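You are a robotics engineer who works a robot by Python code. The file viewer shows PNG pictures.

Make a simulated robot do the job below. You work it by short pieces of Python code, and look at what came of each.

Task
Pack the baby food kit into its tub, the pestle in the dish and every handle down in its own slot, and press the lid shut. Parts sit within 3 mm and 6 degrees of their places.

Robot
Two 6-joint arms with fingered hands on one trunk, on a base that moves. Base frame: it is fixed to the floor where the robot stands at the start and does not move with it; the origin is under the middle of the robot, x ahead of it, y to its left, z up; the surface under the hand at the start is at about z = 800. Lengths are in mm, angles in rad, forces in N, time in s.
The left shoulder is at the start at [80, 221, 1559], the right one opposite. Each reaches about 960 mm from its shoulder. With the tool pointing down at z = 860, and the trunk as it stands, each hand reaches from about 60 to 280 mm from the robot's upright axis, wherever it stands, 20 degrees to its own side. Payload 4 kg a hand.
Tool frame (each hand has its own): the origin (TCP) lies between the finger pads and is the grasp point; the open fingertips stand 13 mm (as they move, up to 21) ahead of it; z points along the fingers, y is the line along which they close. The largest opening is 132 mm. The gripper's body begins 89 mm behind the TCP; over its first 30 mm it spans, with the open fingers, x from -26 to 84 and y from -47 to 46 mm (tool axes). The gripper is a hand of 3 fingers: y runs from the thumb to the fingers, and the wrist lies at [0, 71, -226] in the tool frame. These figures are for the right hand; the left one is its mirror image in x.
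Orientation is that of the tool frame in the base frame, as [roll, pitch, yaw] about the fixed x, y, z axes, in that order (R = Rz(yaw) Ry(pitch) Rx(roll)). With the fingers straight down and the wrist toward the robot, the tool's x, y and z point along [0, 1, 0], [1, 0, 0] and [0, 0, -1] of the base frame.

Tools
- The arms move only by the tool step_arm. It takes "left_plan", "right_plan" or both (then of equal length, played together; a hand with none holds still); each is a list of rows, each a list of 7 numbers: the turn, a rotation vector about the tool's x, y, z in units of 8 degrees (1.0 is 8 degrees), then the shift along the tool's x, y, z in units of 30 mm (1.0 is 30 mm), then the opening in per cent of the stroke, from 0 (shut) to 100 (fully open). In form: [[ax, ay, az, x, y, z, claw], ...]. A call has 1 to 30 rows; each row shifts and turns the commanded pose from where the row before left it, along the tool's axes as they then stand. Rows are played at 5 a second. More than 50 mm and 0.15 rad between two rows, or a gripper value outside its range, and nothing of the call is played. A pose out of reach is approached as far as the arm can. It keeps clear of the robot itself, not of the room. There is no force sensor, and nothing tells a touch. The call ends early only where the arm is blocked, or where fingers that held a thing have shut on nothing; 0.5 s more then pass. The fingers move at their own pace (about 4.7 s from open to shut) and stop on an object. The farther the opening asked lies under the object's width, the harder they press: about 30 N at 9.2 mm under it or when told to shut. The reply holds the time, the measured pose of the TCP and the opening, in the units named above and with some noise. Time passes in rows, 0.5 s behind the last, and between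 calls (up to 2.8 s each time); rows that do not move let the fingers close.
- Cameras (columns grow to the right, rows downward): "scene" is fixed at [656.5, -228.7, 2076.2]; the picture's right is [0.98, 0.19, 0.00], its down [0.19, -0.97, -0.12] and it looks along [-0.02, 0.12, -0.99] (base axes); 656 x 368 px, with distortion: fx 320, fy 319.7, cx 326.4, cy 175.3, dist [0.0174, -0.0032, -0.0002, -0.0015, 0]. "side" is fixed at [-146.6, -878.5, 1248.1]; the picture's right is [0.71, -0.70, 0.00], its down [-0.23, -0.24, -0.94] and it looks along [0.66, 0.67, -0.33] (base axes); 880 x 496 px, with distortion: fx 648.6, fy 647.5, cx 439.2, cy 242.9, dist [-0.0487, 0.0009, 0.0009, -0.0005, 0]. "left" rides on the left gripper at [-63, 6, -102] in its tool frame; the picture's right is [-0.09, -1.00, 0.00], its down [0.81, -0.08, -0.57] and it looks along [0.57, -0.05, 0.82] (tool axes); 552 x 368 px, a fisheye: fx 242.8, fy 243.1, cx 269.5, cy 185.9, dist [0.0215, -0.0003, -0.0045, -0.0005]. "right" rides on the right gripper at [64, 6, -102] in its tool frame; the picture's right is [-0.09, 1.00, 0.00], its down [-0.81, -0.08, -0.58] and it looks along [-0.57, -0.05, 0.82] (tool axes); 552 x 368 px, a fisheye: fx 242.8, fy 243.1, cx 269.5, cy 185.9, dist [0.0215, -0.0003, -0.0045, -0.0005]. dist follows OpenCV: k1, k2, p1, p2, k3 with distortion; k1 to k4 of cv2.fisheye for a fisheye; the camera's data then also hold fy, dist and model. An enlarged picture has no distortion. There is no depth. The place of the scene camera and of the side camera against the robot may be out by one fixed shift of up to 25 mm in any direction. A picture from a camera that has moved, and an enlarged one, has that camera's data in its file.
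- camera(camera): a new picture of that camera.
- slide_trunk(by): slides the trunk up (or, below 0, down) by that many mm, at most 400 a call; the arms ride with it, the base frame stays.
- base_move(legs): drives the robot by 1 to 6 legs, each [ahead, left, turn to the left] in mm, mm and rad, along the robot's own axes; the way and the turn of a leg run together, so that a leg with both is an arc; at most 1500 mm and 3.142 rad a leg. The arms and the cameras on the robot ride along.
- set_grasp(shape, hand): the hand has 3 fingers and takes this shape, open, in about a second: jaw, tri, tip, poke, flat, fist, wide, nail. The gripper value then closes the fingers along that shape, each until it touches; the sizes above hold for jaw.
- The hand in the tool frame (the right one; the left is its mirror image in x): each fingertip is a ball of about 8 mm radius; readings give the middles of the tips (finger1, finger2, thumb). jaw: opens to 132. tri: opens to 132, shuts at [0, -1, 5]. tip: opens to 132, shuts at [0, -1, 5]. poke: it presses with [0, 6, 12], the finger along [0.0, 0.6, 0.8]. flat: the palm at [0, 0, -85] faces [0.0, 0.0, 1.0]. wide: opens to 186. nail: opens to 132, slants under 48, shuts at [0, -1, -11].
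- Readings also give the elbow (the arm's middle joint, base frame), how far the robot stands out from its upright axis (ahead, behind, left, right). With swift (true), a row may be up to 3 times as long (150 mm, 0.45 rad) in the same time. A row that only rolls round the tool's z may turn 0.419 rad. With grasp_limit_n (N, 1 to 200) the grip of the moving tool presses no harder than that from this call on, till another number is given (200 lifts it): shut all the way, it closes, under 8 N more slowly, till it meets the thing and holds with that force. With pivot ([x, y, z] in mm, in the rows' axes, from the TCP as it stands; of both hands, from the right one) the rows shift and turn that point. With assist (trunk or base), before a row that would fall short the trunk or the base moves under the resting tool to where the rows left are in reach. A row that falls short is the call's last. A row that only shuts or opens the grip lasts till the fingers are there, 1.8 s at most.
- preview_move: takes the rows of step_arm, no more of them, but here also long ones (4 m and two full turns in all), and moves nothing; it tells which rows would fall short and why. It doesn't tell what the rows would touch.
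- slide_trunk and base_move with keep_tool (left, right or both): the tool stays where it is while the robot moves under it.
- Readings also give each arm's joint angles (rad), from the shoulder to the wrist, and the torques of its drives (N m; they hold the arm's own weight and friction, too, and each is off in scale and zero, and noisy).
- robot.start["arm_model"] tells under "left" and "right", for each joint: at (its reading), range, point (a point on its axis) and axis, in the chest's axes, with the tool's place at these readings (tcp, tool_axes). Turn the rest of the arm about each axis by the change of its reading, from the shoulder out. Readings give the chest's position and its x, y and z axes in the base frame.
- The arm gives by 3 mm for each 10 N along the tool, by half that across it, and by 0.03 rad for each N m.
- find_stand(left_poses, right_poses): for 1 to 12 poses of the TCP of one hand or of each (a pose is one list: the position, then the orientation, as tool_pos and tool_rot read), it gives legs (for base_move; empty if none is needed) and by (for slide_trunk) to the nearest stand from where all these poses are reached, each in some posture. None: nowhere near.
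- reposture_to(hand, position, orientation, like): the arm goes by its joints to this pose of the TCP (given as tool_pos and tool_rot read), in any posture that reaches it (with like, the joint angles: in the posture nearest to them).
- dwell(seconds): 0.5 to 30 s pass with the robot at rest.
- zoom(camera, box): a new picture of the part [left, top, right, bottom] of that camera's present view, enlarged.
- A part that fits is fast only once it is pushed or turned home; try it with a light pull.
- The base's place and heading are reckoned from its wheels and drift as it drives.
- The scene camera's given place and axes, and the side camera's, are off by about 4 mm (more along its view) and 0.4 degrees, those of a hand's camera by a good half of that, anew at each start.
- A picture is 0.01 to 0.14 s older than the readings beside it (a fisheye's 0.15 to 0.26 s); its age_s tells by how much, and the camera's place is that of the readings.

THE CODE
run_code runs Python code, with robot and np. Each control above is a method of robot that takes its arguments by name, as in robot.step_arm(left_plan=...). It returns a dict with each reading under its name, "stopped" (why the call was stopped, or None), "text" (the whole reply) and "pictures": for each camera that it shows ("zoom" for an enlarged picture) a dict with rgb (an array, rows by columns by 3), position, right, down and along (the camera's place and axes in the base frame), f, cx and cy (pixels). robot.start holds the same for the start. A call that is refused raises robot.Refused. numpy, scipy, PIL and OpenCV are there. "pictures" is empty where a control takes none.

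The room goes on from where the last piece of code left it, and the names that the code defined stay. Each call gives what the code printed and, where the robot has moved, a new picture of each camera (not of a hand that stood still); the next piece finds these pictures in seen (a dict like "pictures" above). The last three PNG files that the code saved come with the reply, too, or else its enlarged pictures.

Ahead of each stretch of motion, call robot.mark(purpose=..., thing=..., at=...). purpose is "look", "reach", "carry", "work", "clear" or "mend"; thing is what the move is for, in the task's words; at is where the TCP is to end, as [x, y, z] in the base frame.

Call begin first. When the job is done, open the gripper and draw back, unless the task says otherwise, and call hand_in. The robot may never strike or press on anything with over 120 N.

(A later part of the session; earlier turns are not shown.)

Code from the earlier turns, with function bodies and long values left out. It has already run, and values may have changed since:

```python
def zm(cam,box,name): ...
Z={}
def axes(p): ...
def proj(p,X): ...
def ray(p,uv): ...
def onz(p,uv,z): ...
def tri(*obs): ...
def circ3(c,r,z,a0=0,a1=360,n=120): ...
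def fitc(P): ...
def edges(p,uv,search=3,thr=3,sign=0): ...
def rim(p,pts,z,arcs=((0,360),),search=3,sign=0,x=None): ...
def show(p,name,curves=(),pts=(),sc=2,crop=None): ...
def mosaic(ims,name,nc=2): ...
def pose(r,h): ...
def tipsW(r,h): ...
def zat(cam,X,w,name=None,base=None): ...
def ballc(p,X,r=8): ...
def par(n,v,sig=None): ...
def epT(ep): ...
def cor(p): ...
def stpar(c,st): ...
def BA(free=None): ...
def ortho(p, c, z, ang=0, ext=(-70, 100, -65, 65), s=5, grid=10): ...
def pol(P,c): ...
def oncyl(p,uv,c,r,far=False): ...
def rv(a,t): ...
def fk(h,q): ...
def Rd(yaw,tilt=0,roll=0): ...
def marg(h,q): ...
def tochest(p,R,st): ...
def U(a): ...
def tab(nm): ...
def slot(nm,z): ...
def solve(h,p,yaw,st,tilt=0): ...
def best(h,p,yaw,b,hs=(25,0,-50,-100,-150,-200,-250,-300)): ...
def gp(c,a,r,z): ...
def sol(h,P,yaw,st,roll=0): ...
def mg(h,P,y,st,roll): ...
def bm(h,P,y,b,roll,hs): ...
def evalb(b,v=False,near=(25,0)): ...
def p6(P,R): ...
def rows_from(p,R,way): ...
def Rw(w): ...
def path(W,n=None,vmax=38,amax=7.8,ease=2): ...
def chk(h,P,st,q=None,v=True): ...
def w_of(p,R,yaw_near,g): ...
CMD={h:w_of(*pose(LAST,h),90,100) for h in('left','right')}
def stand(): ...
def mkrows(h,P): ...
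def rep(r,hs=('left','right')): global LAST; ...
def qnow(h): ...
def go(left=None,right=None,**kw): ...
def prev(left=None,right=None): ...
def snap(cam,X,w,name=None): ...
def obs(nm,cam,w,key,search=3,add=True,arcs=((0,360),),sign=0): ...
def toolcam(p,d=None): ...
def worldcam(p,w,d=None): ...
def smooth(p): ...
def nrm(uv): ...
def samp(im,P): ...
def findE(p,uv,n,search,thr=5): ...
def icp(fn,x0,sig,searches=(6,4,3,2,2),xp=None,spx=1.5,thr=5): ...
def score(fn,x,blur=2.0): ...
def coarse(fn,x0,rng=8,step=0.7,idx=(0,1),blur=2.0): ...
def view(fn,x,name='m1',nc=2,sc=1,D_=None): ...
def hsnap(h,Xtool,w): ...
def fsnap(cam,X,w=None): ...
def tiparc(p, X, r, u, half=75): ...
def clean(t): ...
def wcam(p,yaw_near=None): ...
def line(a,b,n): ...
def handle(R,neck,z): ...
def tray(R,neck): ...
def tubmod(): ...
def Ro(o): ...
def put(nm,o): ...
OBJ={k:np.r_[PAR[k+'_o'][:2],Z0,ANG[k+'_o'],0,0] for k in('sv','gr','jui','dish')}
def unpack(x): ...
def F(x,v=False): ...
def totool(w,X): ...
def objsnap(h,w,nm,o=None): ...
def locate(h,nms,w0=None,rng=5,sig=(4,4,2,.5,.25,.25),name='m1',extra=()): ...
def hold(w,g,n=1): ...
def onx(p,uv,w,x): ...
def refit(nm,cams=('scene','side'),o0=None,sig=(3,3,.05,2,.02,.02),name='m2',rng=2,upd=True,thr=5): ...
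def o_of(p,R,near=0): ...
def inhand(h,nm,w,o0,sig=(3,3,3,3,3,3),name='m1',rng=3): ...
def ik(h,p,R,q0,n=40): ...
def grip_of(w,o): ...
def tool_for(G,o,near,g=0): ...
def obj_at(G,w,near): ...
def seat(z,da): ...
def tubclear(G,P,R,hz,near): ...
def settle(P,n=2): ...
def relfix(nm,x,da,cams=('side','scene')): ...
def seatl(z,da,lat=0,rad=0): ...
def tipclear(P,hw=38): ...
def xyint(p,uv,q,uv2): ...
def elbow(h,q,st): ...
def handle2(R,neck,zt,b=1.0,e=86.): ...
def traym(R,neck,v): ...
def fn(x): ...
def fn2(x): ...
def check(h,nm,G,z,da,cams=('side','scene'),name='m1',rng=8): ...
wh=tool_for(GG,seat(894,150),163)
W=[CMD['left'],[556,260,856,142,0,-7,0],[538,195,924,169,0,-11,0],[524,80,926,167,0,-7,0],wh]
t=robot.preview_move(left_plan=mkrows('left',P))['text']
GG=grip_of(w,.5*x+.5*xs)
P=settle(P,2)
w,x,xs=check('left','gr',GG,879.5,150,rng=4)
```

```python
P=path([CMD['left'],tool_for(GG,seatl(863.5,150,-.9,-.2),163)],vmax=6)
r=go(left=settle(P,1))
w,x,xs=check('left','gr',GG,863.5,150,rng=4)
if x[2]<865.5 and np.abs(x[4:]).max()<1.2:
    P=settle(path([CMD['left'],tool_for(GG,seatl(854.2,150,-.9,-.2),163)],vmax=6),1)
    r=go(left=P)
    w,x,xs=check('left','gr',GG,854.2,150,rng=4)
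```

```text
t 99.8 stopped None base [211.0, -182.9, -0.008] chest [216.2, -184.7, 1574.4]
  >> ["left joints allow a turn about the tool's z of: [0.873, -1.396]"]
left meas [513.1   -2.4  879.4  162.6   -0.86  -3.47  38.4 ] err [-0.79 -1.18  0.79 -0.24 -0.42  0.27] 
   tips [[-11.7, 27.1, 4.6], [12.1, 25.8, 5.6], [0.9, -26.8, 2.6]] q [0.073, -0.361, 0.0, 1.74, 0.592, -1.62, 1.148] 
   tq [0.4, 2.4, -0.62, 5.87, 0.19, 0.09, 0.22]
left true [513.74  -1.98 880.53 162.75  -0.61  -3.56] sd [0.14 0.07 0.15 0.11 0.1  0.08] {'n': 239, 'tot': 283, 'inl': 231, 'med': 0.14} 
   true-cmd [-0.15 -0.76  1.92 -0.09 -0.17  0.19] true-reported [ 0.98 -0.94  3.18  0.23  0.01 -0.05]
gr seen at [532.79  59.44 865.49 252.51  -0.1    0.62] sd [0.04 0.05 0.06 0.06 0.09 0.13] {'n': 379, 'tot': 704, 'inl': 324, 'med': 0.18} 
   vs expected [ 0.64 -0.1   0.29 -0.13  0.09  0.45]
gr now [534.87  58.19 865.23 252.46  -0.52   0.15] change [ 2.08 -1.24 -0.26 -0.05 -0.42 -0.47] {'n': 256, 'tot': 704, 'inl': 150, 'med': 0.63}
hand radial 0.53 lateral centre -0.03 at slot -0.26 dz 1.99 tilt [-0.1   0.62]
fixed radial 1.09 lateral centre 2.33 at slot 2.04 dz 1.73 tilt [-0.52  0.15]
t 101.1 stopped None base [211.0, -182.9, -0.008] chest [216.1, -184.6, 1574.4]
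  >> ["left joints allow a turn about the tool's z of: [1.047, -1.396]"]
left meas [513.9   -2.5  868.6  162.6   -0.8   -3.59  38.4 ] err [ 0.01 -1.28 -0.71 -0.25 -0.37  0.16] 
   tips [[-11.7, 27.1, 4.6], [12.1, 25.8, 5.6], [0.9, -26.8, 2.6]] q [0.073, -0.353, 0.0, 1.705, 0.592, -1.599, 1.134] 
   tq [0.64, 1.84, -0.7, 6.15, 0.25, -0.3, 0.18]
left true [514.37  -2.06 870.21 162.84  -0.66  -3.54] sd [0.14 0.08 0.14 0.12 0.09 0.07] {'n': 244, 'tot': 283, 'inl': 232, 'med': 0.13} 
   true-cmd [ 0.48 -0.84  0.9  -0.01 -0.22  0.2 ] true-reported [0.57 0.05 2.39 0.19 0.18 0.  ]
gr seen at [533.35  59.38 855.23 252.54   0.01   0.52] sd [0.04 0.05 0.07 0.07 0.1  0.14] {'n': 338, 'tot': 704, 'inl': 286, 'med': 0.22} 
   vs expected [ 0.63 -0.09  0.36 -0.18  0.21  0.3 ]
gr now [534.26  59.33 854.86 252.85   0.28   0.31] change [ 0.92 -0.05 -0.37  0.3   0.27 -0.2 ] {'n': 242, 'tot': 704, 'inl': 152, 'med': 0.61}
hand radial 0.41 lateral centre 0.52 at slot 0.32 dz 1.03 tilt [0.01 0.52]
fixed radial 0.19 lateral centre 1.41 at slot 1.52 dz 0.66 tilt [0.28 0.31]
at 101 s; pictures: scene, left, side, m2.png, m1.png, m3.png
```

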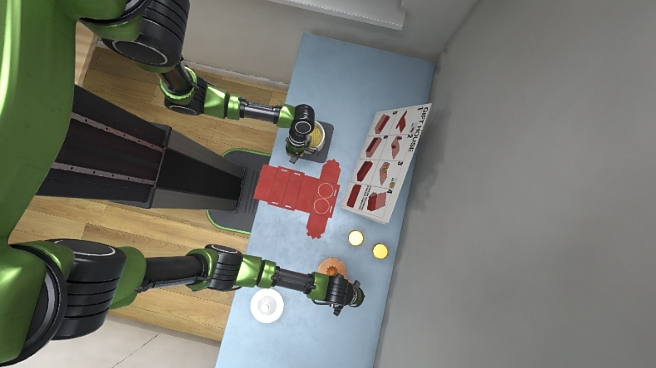

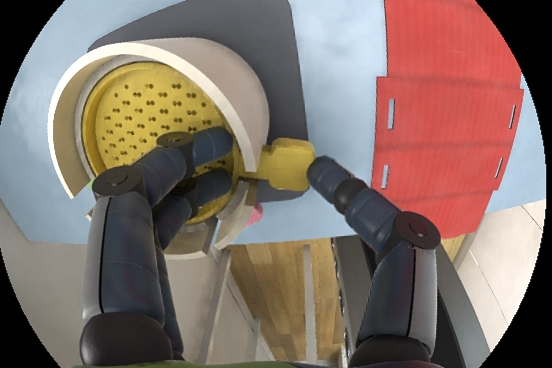

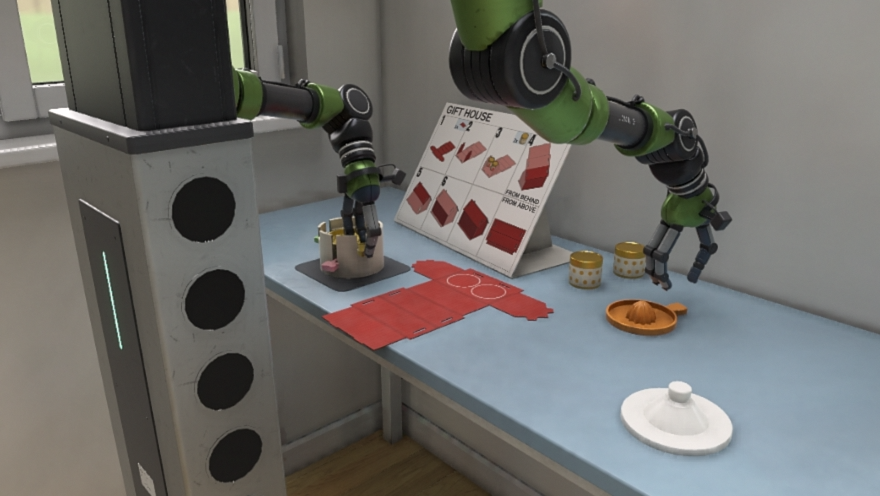

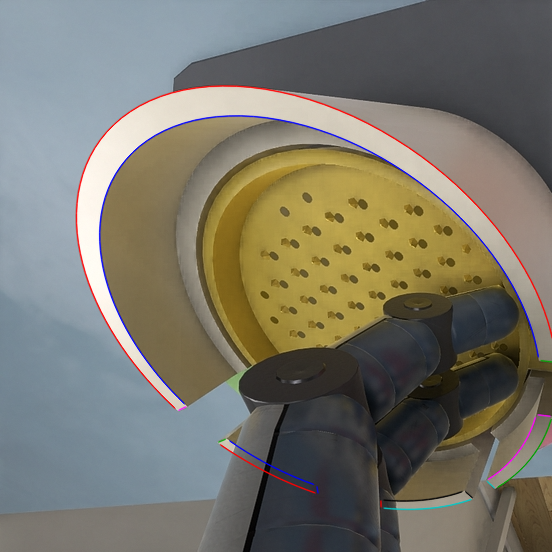

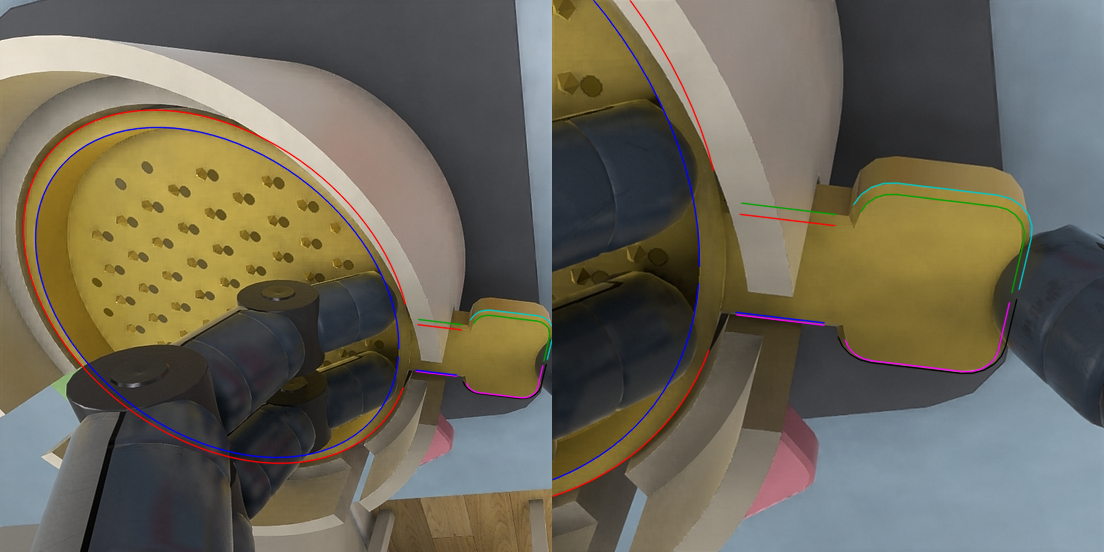

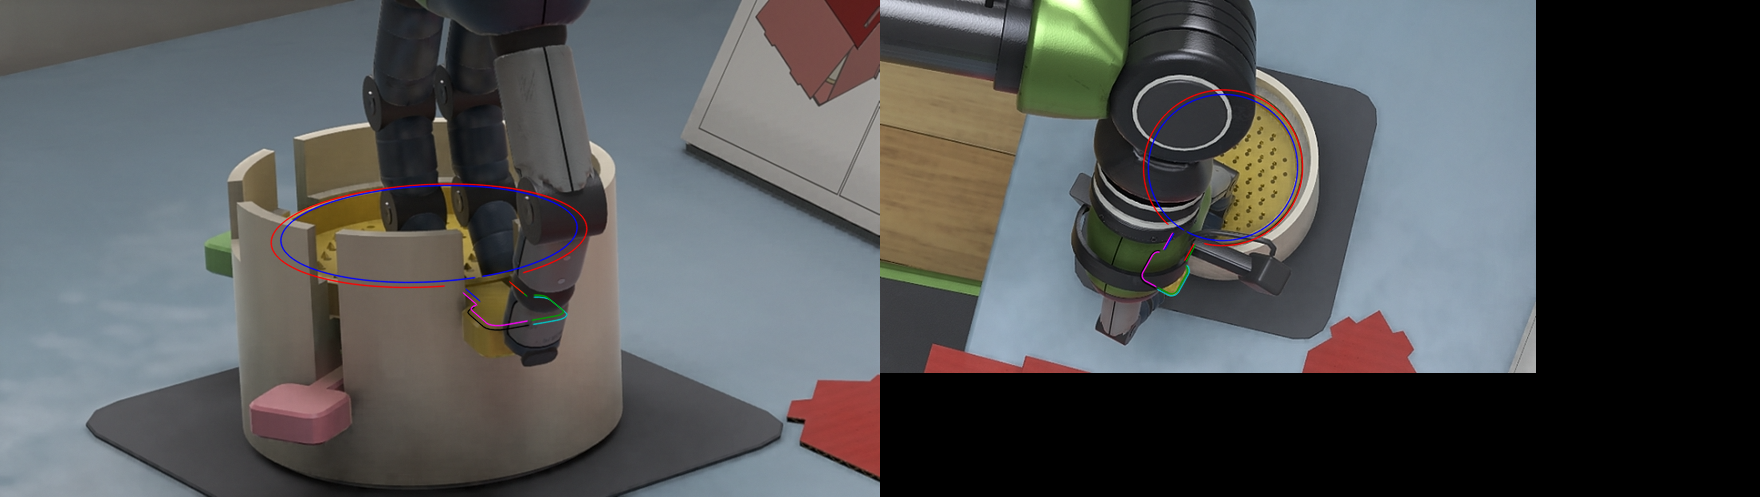

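```python
c=CMD['left'].copy(); c1=c.copy(); c1[2]+=.8; c1[6]=38; up=c1.copy(); up[2]=918
P1=np.vstack([[c1],[c1],path([c1,up],vmax=22,ease=1)])
refit('jui',('side','scene'),name=None,upd=False)
wr,ps=locate('right',['jui'],name=None,rng=7); CMD['right'][:6]=wr
o=OBJ['jui']; gj=o[:3]+67.6*U(o[3]); yj=o[3]-90
PL=path([up,[522,60,935,170,0,-4,38],[580,290,940,215,0,0,38]],vmax=35); PR=path([CMD['right'],[gj[0],gj[1],838,yj,0,-2.7,33]],n=len(PL)-5); PR=settle(PR,5)
prev(left=np.vstack([P1,PL]),right=np.vstack([[CMD['right']]*len(P1),PR]))
pj=cor(Z['jui_d1']); print('cone top',tri((cor(Z['jui_s']),(308,190)),(pj,(380,178))),'cone base r',pol(onz(cor(Z['jui_s']),[(350,184),(266,181),(310,139)],804),o)[:,0])
show(pj,'m1',[circ3(o,r_,z_,0,360) for r_,z_ in((24,804),(20.5,815),(15,825),(3,834))],sc=2,crop=(200,130,560,360));
```

```text
jui now [ 721.68 -438.88  801.25  337.81   -0.01    0.01] change [ 0.02  0.23  0.03  0.07 -0.01  0.01] {'n': 486, 'tot': 672, 'inl': 383, 'med': 0.26}
right true [ 782.95 -463.64  866.03  247.67   -0.07   -2.54] sd [0.23 0.19 0.36 0.11 0.21 0.18] {'n': 192, 'tot': 336, 'inl': 137, 'med': 0.45} 
   true-cmd [-0.65  1.04 -1.97  0.11 -0.07 -0.54] true-reported [ 1.48  0.96  2.12 -0.09  0.17 -0.25]
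left rows 17 worst (np.float64(0.12), 6, 11) end [0.25 6.  ] min j4 1.53 max step [0.13 0.06 0.07 0.03 0.05 0.06]
right rows 17 worst (np.float64(0.32), 7, 0) end [0.37 7.  ] min j4 0.95 max step [0.   0.01 0.04 0.01 0.03 0.01]
every row is in reach
left fingertips at the last pose, as now bent (base frame): [[576.0, 318.0, 933.0], [557.0, 303.0, 933.0], [597.0, 267.0, 935.0]]
right fingertips at the last pose, as now bent (base frame): [[750.0, -464.0, 832.0], [759.0, -442.0, 832.0], [813.0, -477.0, 830.0]]
cone top (array([ 721.32, -438.22,  834.01]), [0.05, 0.05]) cone base r [24.35 23.73 24.08]
at 101 s; pictures: scene, side, m1.png
```

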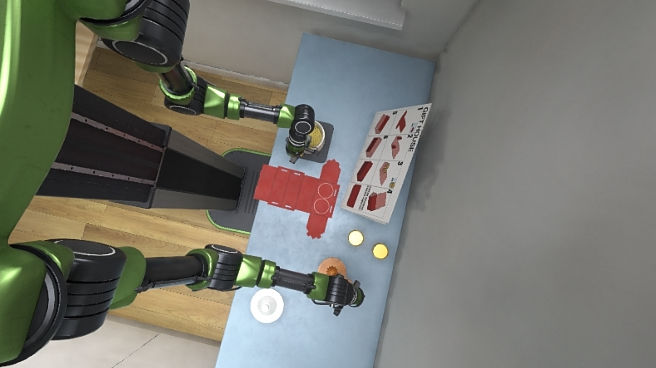

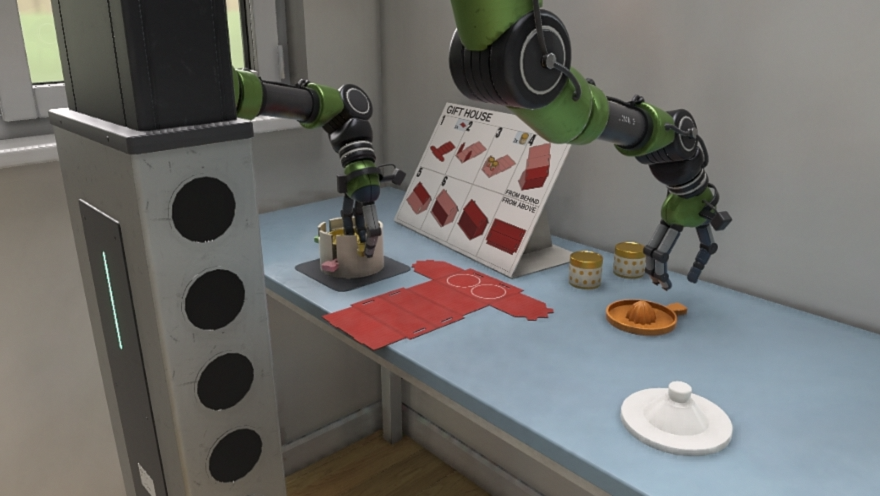

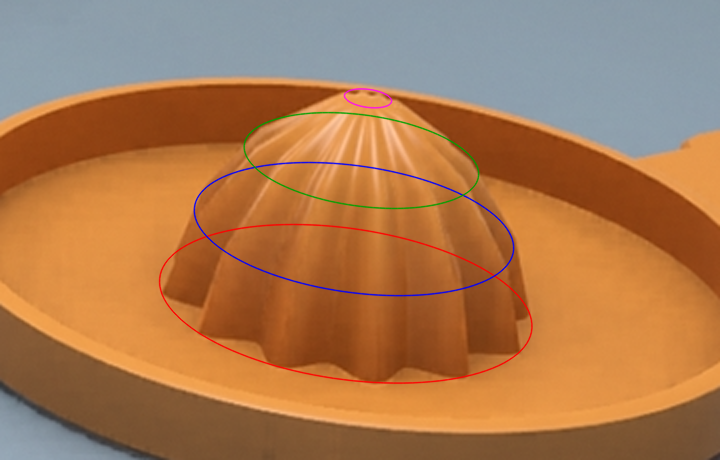

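```python
robot.mark(purpose='clear',thing='grater',at=[580,290,940])
r=go(left=np.vstack([P1,PL]),right=np.vstack([[CMD['right']]*len(P1),PR]))
refit('tub',name=None); refit('gr',o0=seat(854.3,150),sig=(1,1,1,1,.5,.5),name='m2')
ph=hsnap('right',totool(CMD['right'],OBJ['jui'][:3]+Ro(OBJ['jui'])@[66,0,11]),110)
w,ps=locate('right',['jui'],rng=6,extra=[('jui',ph)])
```

```text
t 106.0 stopped None base [211.0, -182.9, -0.008] chest [215.3, -183.0, 1573.1]
  >> ["left joints allow a turn about the tool's z of: [0.349, -1.571]", "right joints allow a turn about the tool's z of: [1.222, -0.175]"]
left meas [582.5  290.7  938.6  214.47   0.17   0.03  49.9 ] err [ 2.5   0.7  -1.4  -0.53  0.17  0.03] 
   tips [[-12.5, 32.8, 4.6], [11.4, 32.4, 4.9], [0.5, -34.7, 3.1]] q [0.908, 0.045, 0.0, 1.529, 0.677, -1.766, 1.34] 
   tq [0.95, 10.75, -0.3, 6.64, 0.47, 0.04, 0.19]
right meas [ 783.1  -466.    836.3   247.71   -0.17   -2.38   43.5 ] err [-1.12 -1.28 -1.7  -0.03 -0.17  0.32] 
   tips [[12.3, 30.4, 5.2], [-12.2, 30.3, 4.8], [0.5, -30.6, 4.1]] q [0.086, 0.241, 0.0, 0.974, -0.319, -0.6, -2.634] 
   tq [-0.27, 13.27, 2.27, 5.83, 0.06, 0.79, 0.16]
tub now [532.96  59.94 801.44 102.73   0.02   0.02] change [-0.01  0.01 -0.   -0.01  0.    0.  ] {'n': 557, 'tot': 566, 'inl': 538, 'med': 0.21}
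gr now [532.64  60.3  854.23 252.55   0.07  -0.09] change [-0.32  0.36 -0.07 -0.18  0.07 -0.09] {'n': 527, 'tot': 704, 'inl': 462, 'med': 0.22}
right true [ 784.39 -463.57  835.28  247.48   -0.13   -2.37] sd [0.08 0.07 0.15 0.05 0.15 0.11] {'n': 357, 'tot': 672, 'inl': 302, 'med': 0.2} 
   true-cmd [ 0.17  1.15 -2.72 -0.25 -0.13  0.33] true-reported [ 1.72  1.81 -0.49 -0.25  0.09  0.17]
at 106 s; pictures: scene, right, left, side, m2.png, m1.png
```

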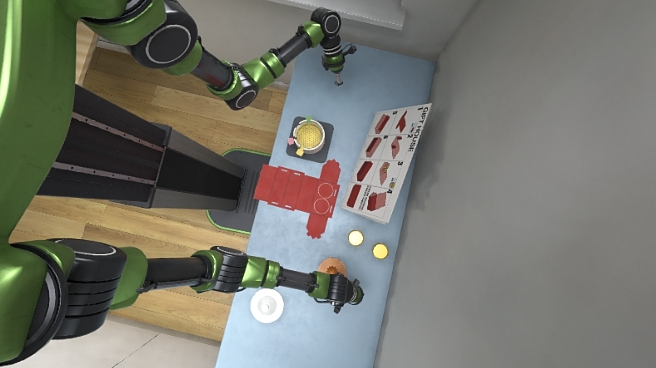

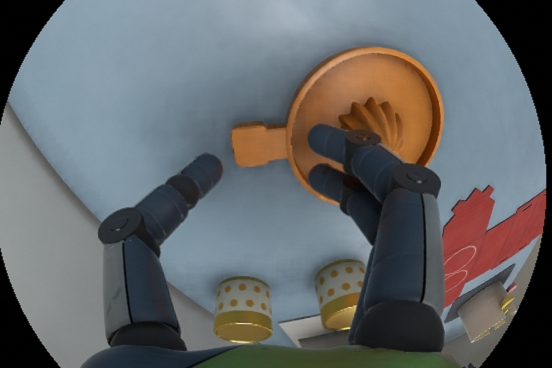

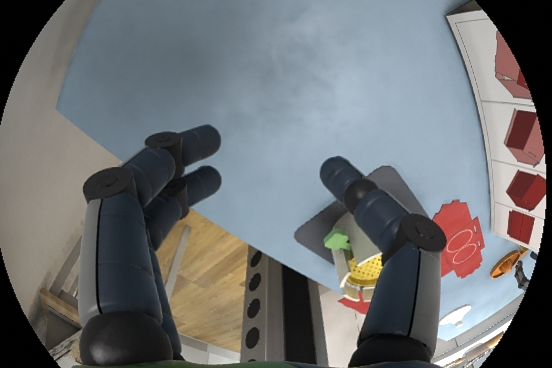

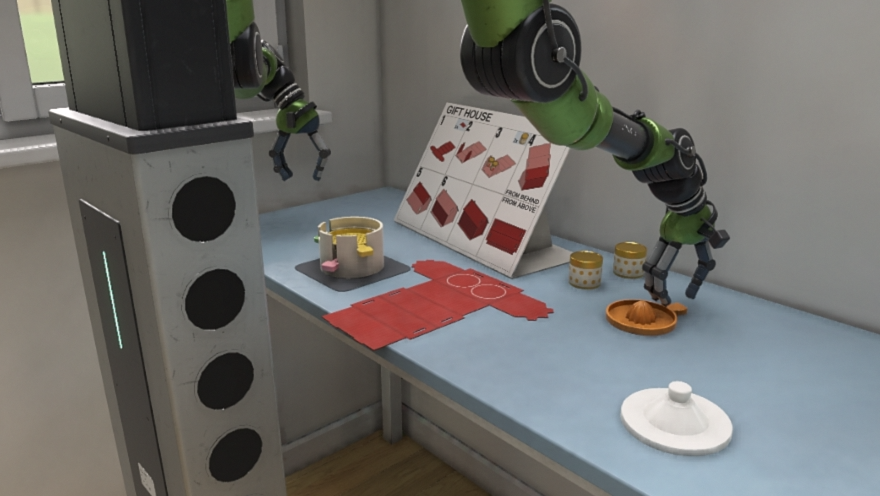

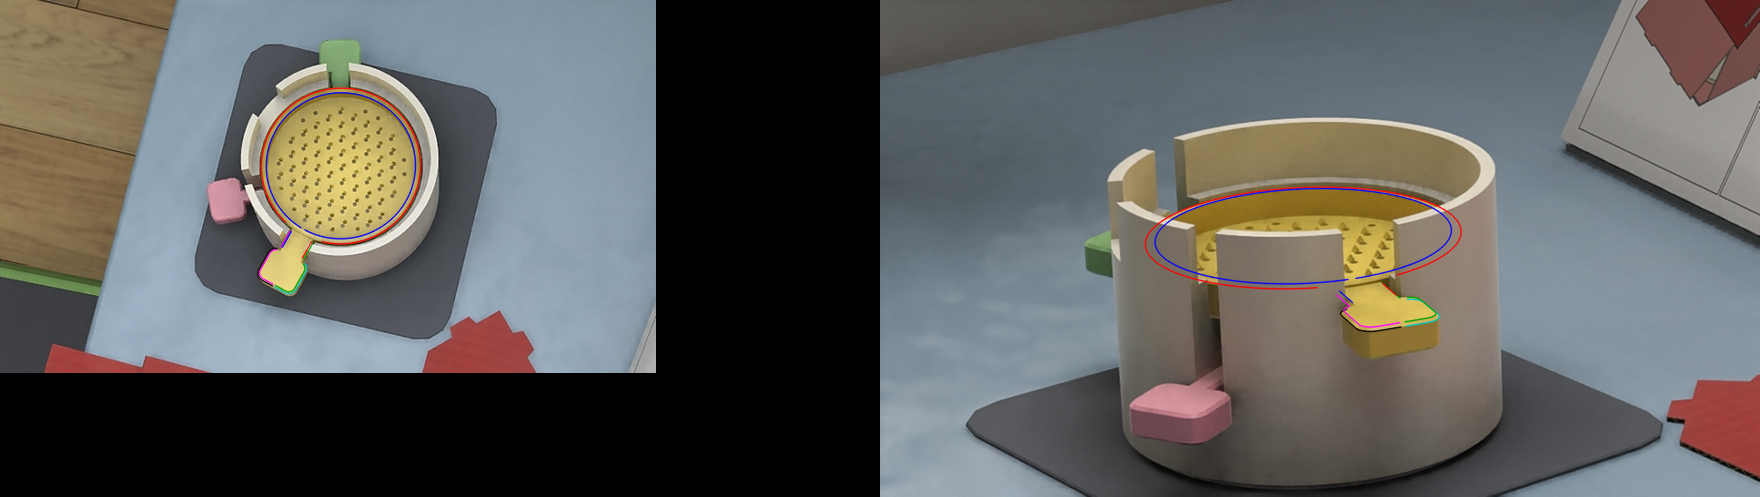

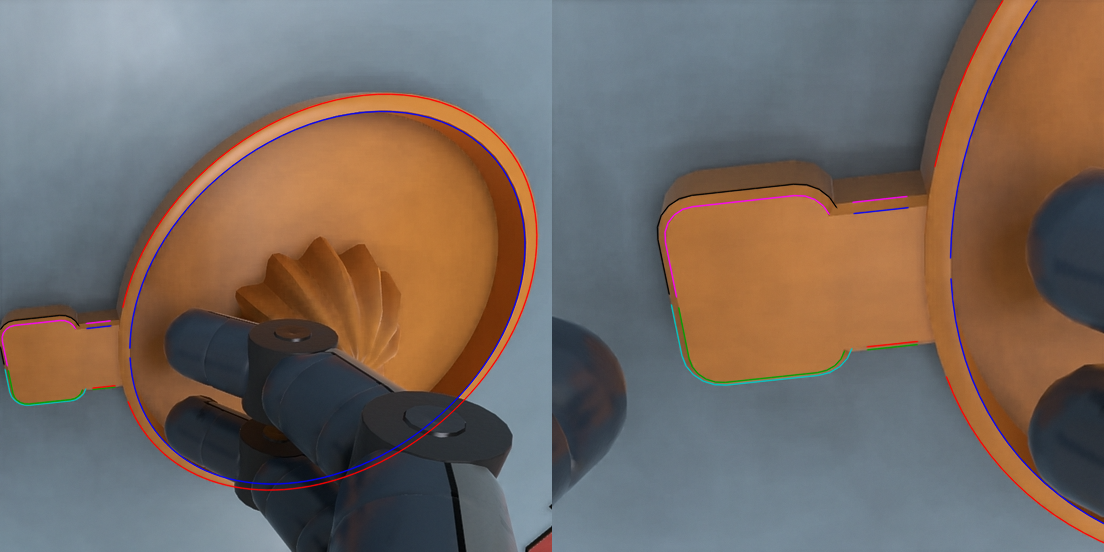

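```python
CMD['right'][:6]=w; wj=np.array([gj[0],gj[1],815.8,yj,0,-2.8,33])
P=path([CMD['right'],wj],vmax=7); P=np.vstack([settle(P,2),hold(wj,0)])
robot.mark(purpose='reach',thing='juicer',at=[float(v) for v in wj[:3]])
r=go(right=P,grasp_limit_n=17)
x=inhand('right','jui',CMD['right'][:6],OBJ['jui'],sig=(3,3,3,2,1.5,1.5))
pd=fsnap('side',wj[:3]+[-20,0,10]); show(pd,'m2',sc=2,crop=(190,110,690,400));
```

```text
t 109.1 stopped None base [211.0, -182.9, -0.008] chest [215.2, -182.9, 1573.1]
  >> ["right joints allow a turn about the tool's z of: [0.873, -0.175]"]
right meas [ 783.3  -466.5   815.8   247.69    0.17   -2.84   33.4 ] err [-0.92 -1.78  0.   -0.05  0.17 -0.04] 
   tips [[11.2, 24.9, 6.0], [-12.0, 23.8, 4.6], [0.4, -23.9, 4.3]] q [0.086, 0.29, 0.0, 0.84, -0.361, -0.531, -2.587] 
   tq [-0.12, 12.23, 2.27, 5.24, 0.11, 0.59, 0.15]
jui seen at [ 721.77 -439.92  801.51  338.12   -0.32   -0.06] sd [0.03 0.05 0.06 0.05 0.08 0.11] {'n': 392, 'tot': 672, 'inl': 345, 'med': 0.16} 
   vs expected [ 0.11 -0.81  0.29  0.38 -0.32 -0.06]
at 109 s; pictures: scene, right, side, m1.png, m2.png
```

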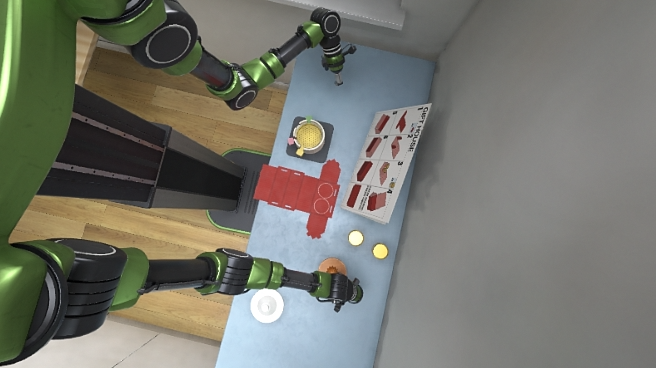

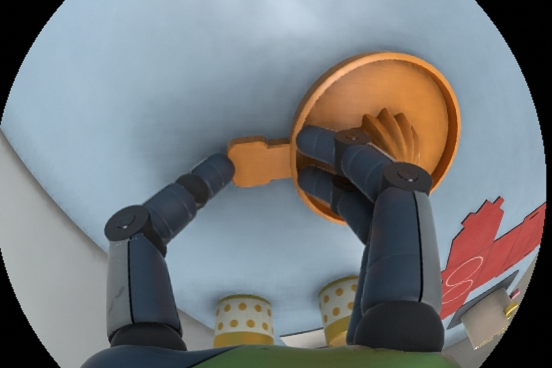

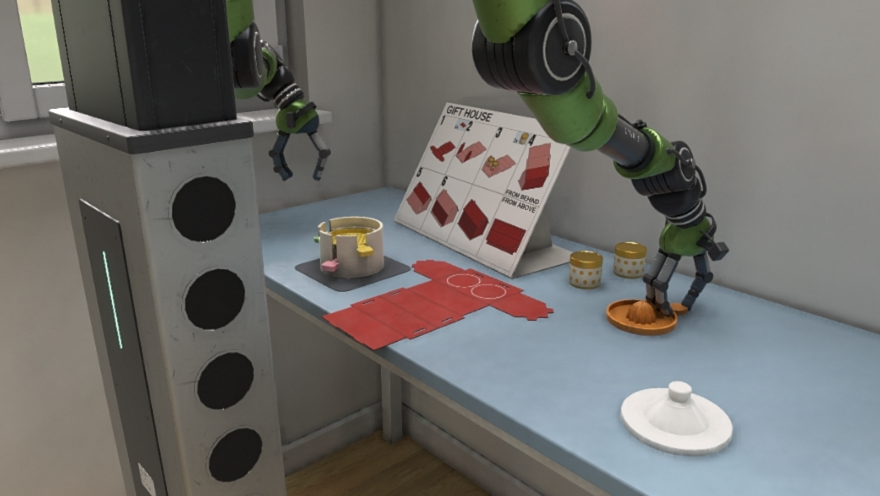

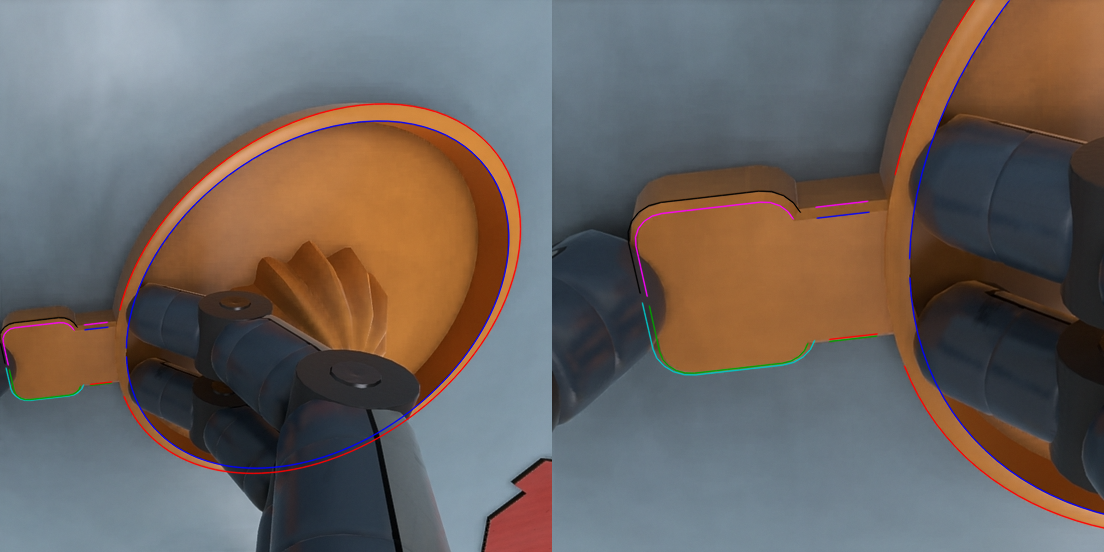

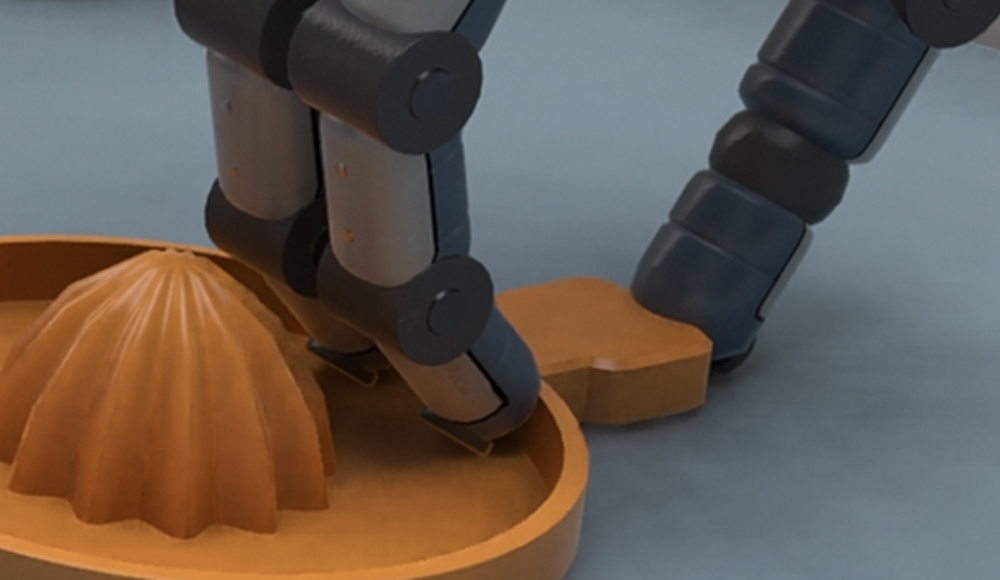

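```python
GJ=grip_of(CMD['right'][:6],x); c=CMD['right'].copy()
wp=tool_for(GJ,seat(867.2,50),63)
robot.mark(purpose='carry',thing='juicer',at=[float(v) for v in wp[:3]])
P=path([c,c+[-4,1,17,-2,0,0,0]],vmax=10); r=go(right=P)
x=inhand('right','jui',CMD['right'][:6],obj_at(GJ,CMD['right'],336),sig=(3,3,3,2,1.5,1.5),rng=1.5); GJ=grip_of(CMD['right'][:6],x)
wh=tool_for(GJ,seat(894,50),63); print(wh)
W=[CMD['right'],[650,-410,856,198,0,-5,0],[530,-290,856,135,0,-7,0],[482,-150,895,88,0,-7,0],[474,-70,924,72,0,-6,0],[472,30,922,64,0,-5,0],wh]
P=path(W,vmax=36,amax=8.1,ease=2); prev(right=P); print(tubclear(GJ,P,54,0,0))
```

```text
t 110.5 stopped None base [211.0, -182.9, -0.008] chest [215.3, -183.0, 1573.1]
  >> ["right joints allow a turn about the tool's z of: [1.222, -0.175]"]
right meas [ 779.4  -464.9   833.5   246.14    0.17   -2.84   33.2 ] err [-0.82 -1.18  0.7   0.41  0.17 -0.04] 
   tips [[11.2, 24.9, 6.0], [-12.0, 23.8, 4.6], [0.4, -23.9, 4.3]] q [0.079, 0.239, 0.0, 0.97, -0.353, -0.616, -2.583] 
   tq [-0.44, 13.32, 2.1, 6.12, 0.03, 0.65, 0.2]
jui seen at [ 718.72 -436.85  817.42  336.18   -1.28   -0.08] sd [0.03 0.05 0.06 0.05 0.08 0.12] {'n': 394, 'tot': 672, 'inl': 342, 'med': 0.19} 
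   vs expected [ 0.05 -0.1  -1.09  0.06 -0.96 -0.02]
[472.9   90.63 907.88  62.29  -0.07  -4.08   0.  ]
right rows 29 worst (np.float64(0.05), 6, 16) end [0.63 6.  ] min j4 0.89 max step [0.06 0.1  0.15 0.11 0.11 0.21]
every row is in reach
right fingertips at the last pose, as now bent (base frame): [[498.0, 88.0, 905.0], [487.0, 66.0, 905.0], [450.0, 99.0, 903.0]]
[[409. 396. 375. 356. 337. 320. 304. 288. 273. 258. 243. 229. 216. 203. 191. 178. 165. 151. 135. 117.  97.  74.  48.  26.  24.  23.  18.  12.   9.]
 [ 16.  20.  25.  30.  33.  36.  37.  36.  36.  36.  36.  36.  35.  35.  35.  37.  41.  48.  56.  65.  75.  90. 102. 104. 104. 103.  99.  92.  89.]]
at 110 s; pictures: scene, right, side, m1.png
```

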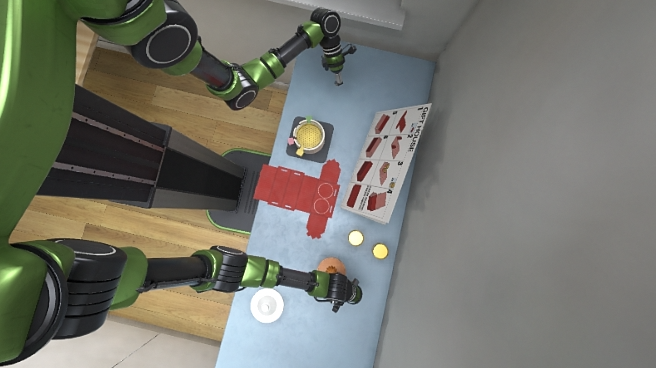

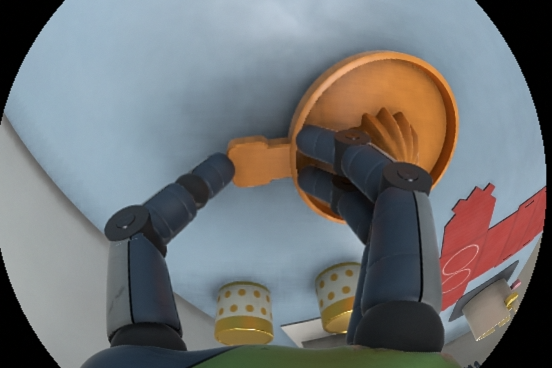

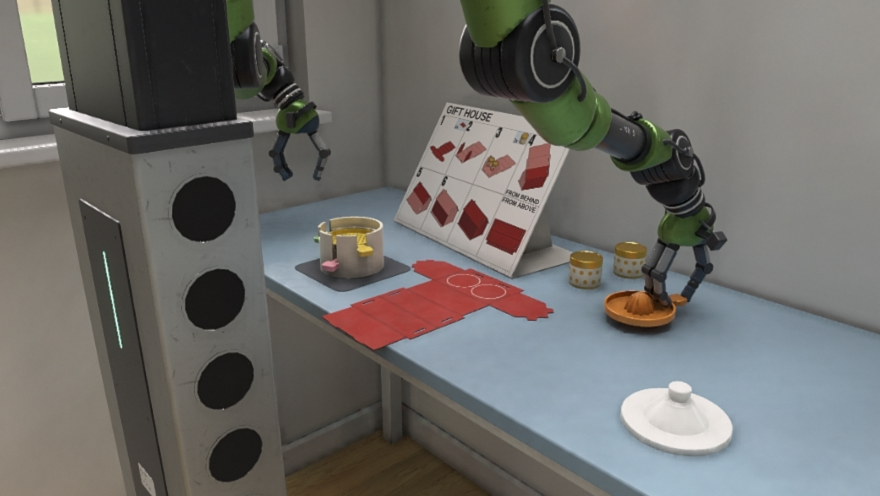

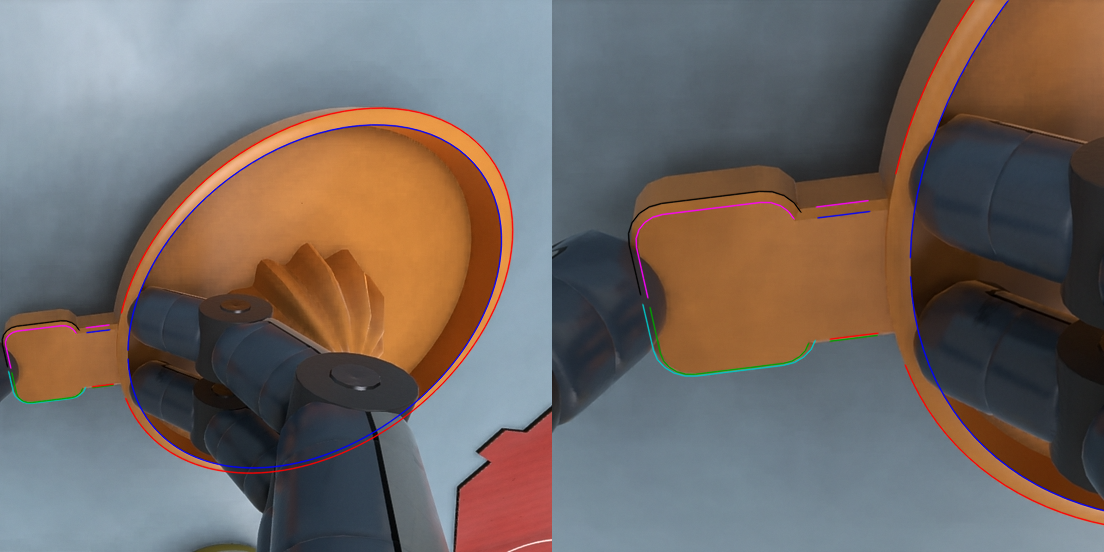

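```python
W=[CMD['right'],[650,-410,854,198,0,-5,0],[530,-290,853,135,0,-8,0],[482,-150,892,86,0,-8,0],[474,-70,924,72,0,-6,0],[472,30,922,64,0,-5,0],wh]
P=path(W,vmax=36,amax=8.1,ease=2); chk('right',P,stand(),qnow('right')); print(tubclear(GJ,P,54,0,0)[0])
t=robot.preview_move(right_plan=mkrows('right',P))['text']; print(t)
if t.startswith('every row'):
    r=go(right=P); r=robot.dwell(seconds=1.0); rep(r,('right',))
    w,x,xs=check('right','jui',GJ,894,50)
```

```text
right rows 29 worst (np.float64(0.08), 6, 16) end [0.63 6.  ] min j4 0.89 max step [0.07 0.1  0.15 0.11 0.11 0.21]
[409. 395. 375. 355. 337. 319. 303. 287. 271. 256. 242. 227. 214. 201. 189. 177. 165. 152. 138. 122. 100.  76.  49.  26.  24.  23.  18.  12.   9.]
every row is in reach
right fingertips at the last pose, as now bent (base frame): [[498.0, 88.0, 906.0], [486.0, 67.0, 906.0], [449.0, 100.0, 903.0]]
t 116.7 stopped None base [211.0, -182.9, -0.008] chest [215.4, -181.0, 1575.5]
  >> ["right joints allow a turn about the tool's z of: [1.222, -0.698]"]
right meas [470.7   89.5  909.4   62.47  -0.23  -3.99  33.3 ] err [-2.2  -1.13  1.52  0.18 -0.16  0.09] 
   tips [[11.2, 24.9, 6.0], [-12.0, 23.8, 4.6], [0.1, -24.5, 2.8]] q [-1.126, 0.436, 0.0, 0.915, 0.641, -1.377, 1.466] 
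   tq [-0.3, 16.51, 2.38, 6.07, 0.78, 0.37, 0.17]
t 117.7 stopped None base [211.0, -182.9, -0.008] chest [215.4, -181.2, 1575.5]
right meas [470.6   89.3  909.3   62.46  -0.11  -3.99  33.3 ] err [-2.3  -1.33  1.42  0.17 -0.05  0.09] 
   tips [[11.2, 24.9, 6.0], [-12.0, 23.8, 4.6], [0.1, -24.5, 2.8]] q [-1.126, 0.436, 0.0, 0.916, 0.641, -1.377, 1.466] 
   tq [-0.22, 16.56, 2.35, 5.96, 0.62, 0.34, 0.19]
right true [470.19  88.83 908.16  62.45  -0.04  -4.14] sd [0.1  0.15 0.32 0.11 0.16 0.15] {'n': 127, 'tot': 283, 'inl': 106, 'med': 0.2} 
   true-cmd [-2.71 -1.8   0.28  0.16  0.02 -0.07] true-reported [-0.42  0.38 -0.86 -0.16  0.12  0.05]
jui seen at [530.37  58.32 893.82 152.9   -0.47  -0.04] sd [0.03 0.06 0.06 0.05 0.08 0.12] {'n': 395, 'tot': 672, 'inl': 322, 'med': 0.21} 
   vs expected [ 0.02  0.02 -0.54  0.02 -0.54 -0.02]
jui now [530.82  57.8  893.53 152.62  -0.39   0.06] change [ 0.45 -0.52 -0.29 -0.28  0.08  0.1 ] {'n': 430, 'tot': 672, 'inl': 361, 'med': 0.35}
hand radial 1.56 lateral centre 2.62 at slot 2.80 dz -0.18 tilt [-0.47 -0.04]
fixed radial 0.92 lateral centre 2.88 at slot 2.77 dz -0.47 tilt [-0.39  0.06]
at 118 s; pictures: scene, right, side, m2.png, m1.png, m3.png
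```

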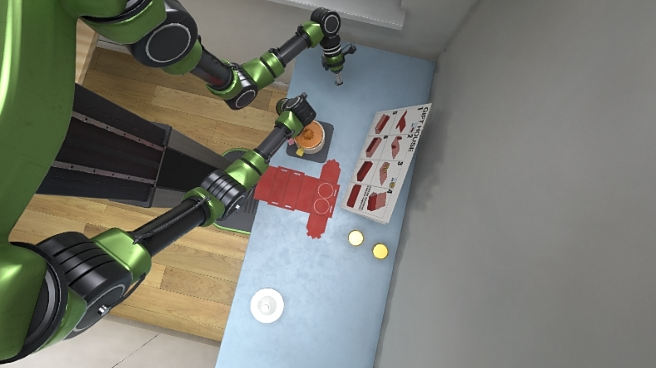

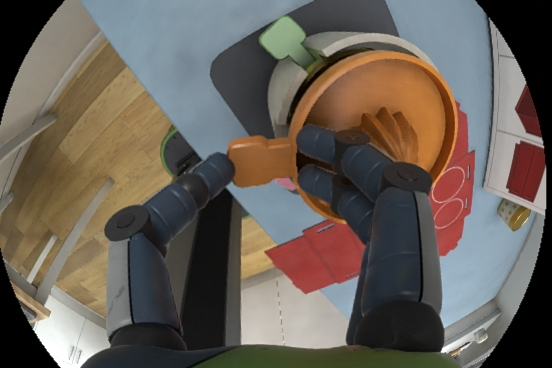

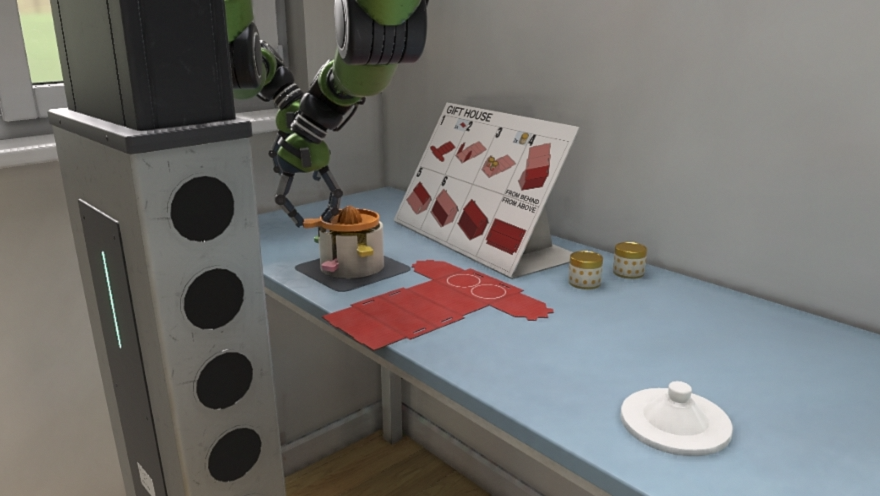

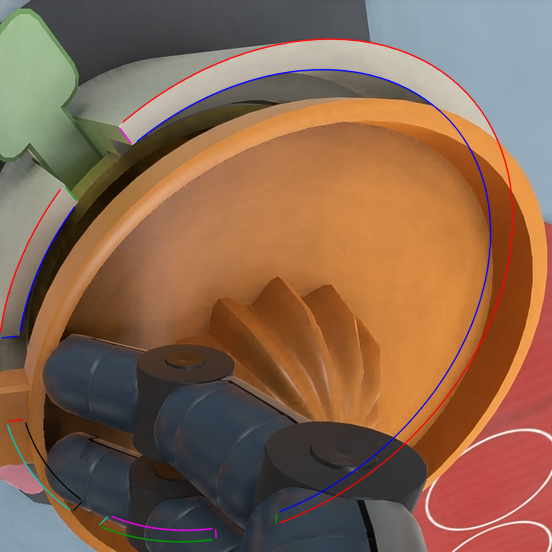

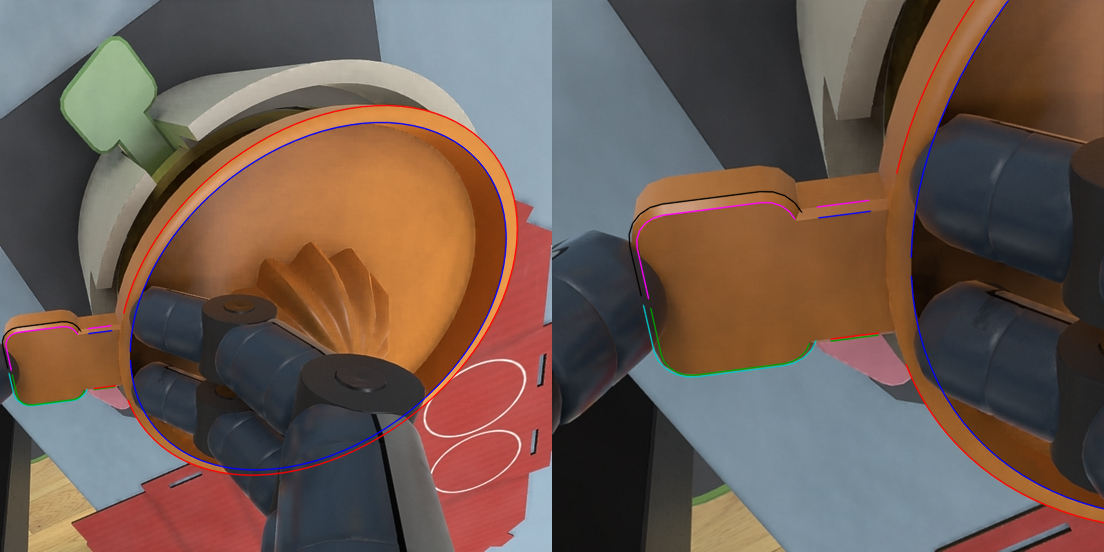

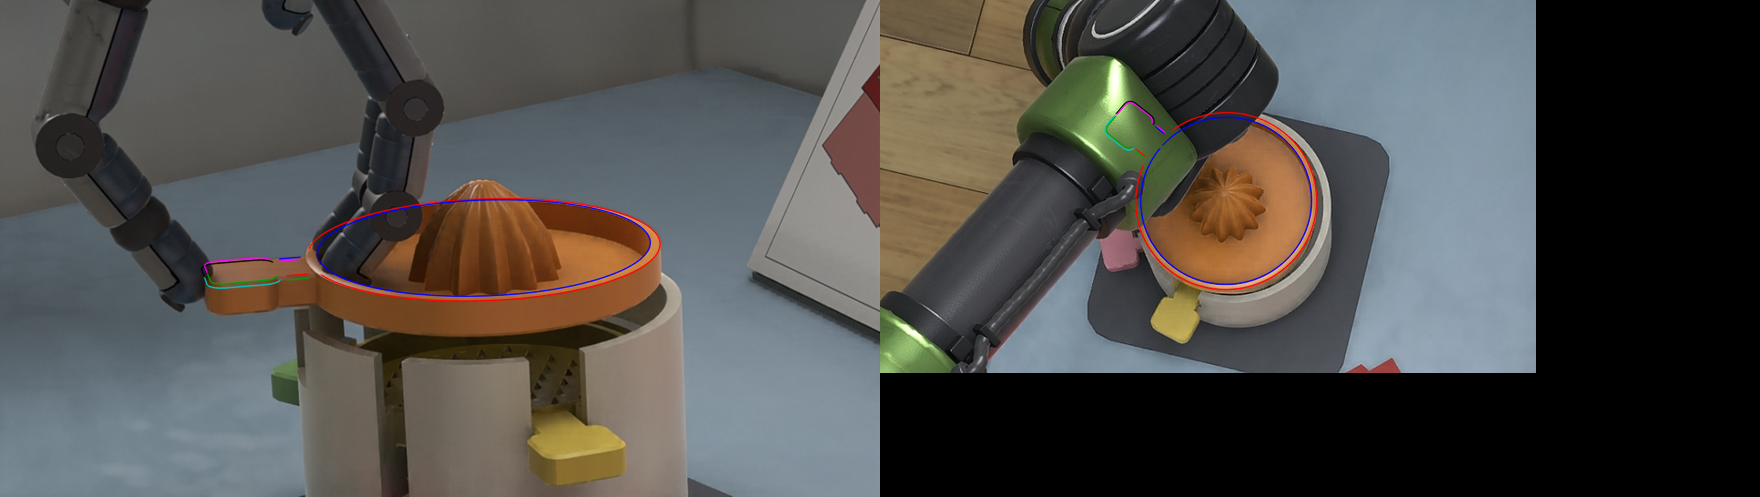

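```python
GJ=grip_of(w,.5*x+.5*xs); CMD['right'][:6]=w
P=np.array([tool_for(GJ,seatl(z,50,l,rr),63) for z,l,rr in((893,1.5,.5),(891.3,.6,0),(889.3,.6,0),(887.5,.6,0))]); P=settle(P,1)
r=go(right=P)
w,x,xs=check('right','jui',GJ,887.5,50,rng=4)
```

```text
t 119.1 stopped None base [211.0, -182.9, -0.008] chest [215.4, -181.2, 1575.5]
  >> ["right joints allow a turn about the tool's z of: [1.222, -0.698]"]
right meas [473.6   90.2  902.1   62.51   0.06  -4.33  33.3 ] err [ 1.4  -0.06  0.62  0.09  0.09  0.24] 
   tips [[11.2, 24.9, 6.0], [-12.0, 23.8, 4.6], [0.1, -24.5, 2.8]] q [-1.126, 0.452, 0.0, 0.871, 0.641, -1.349, 1.447] 
   tq [-0.45, 17.04, 2.19, 5.76, 0.65, 0.41, 0.14]
right true [472.5   89.88 901.83  62.4    0.02  -4.47] sd [0.09 0.13 0.25 0.11 0.18 0.15] {'n': 127, 'tot': 283, 'inl': 97, 'med': 0.21} 
   true-cmd [ 0.3  -0.38  0.35 -0.01  0.05  0.11] true-reported [ 0.13  0.04 -0.31 -0.1   0.02 -0.01]
jui seen at [532.73  59.27 887.86 152.86  -0.11  -0.1 ] sd [0.03 0.06 0.06 0.05 0.08 0.12] {'n': 401, 'tot': 672, 'inl': 334, 'med': 0.17} 
   vs expected [-0.23  0.23  0.13  0.14 -0.01 -0.05]
jui now [531.43  57.48 887.81 152.66  -0.11  -0.11] change [-1.29 -1.79 -0.05 -0.2   0.01 -0.  ] {'n': 395, 'tot': 672, 'inl': 296, 'med': 0.36}
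hand radial -0.10 lateral centre 0.70 at slot 0.83 dz 0.36 tilt [-0.11 -0.1 ]
fixed radial 0.23 lateral centre 2.89 at slot 2.82 dz 0.31 tilt [-0.11 -0.11]
at 119 s; pictures: scene, right, side, m2.png, m1.png, m3.png
```

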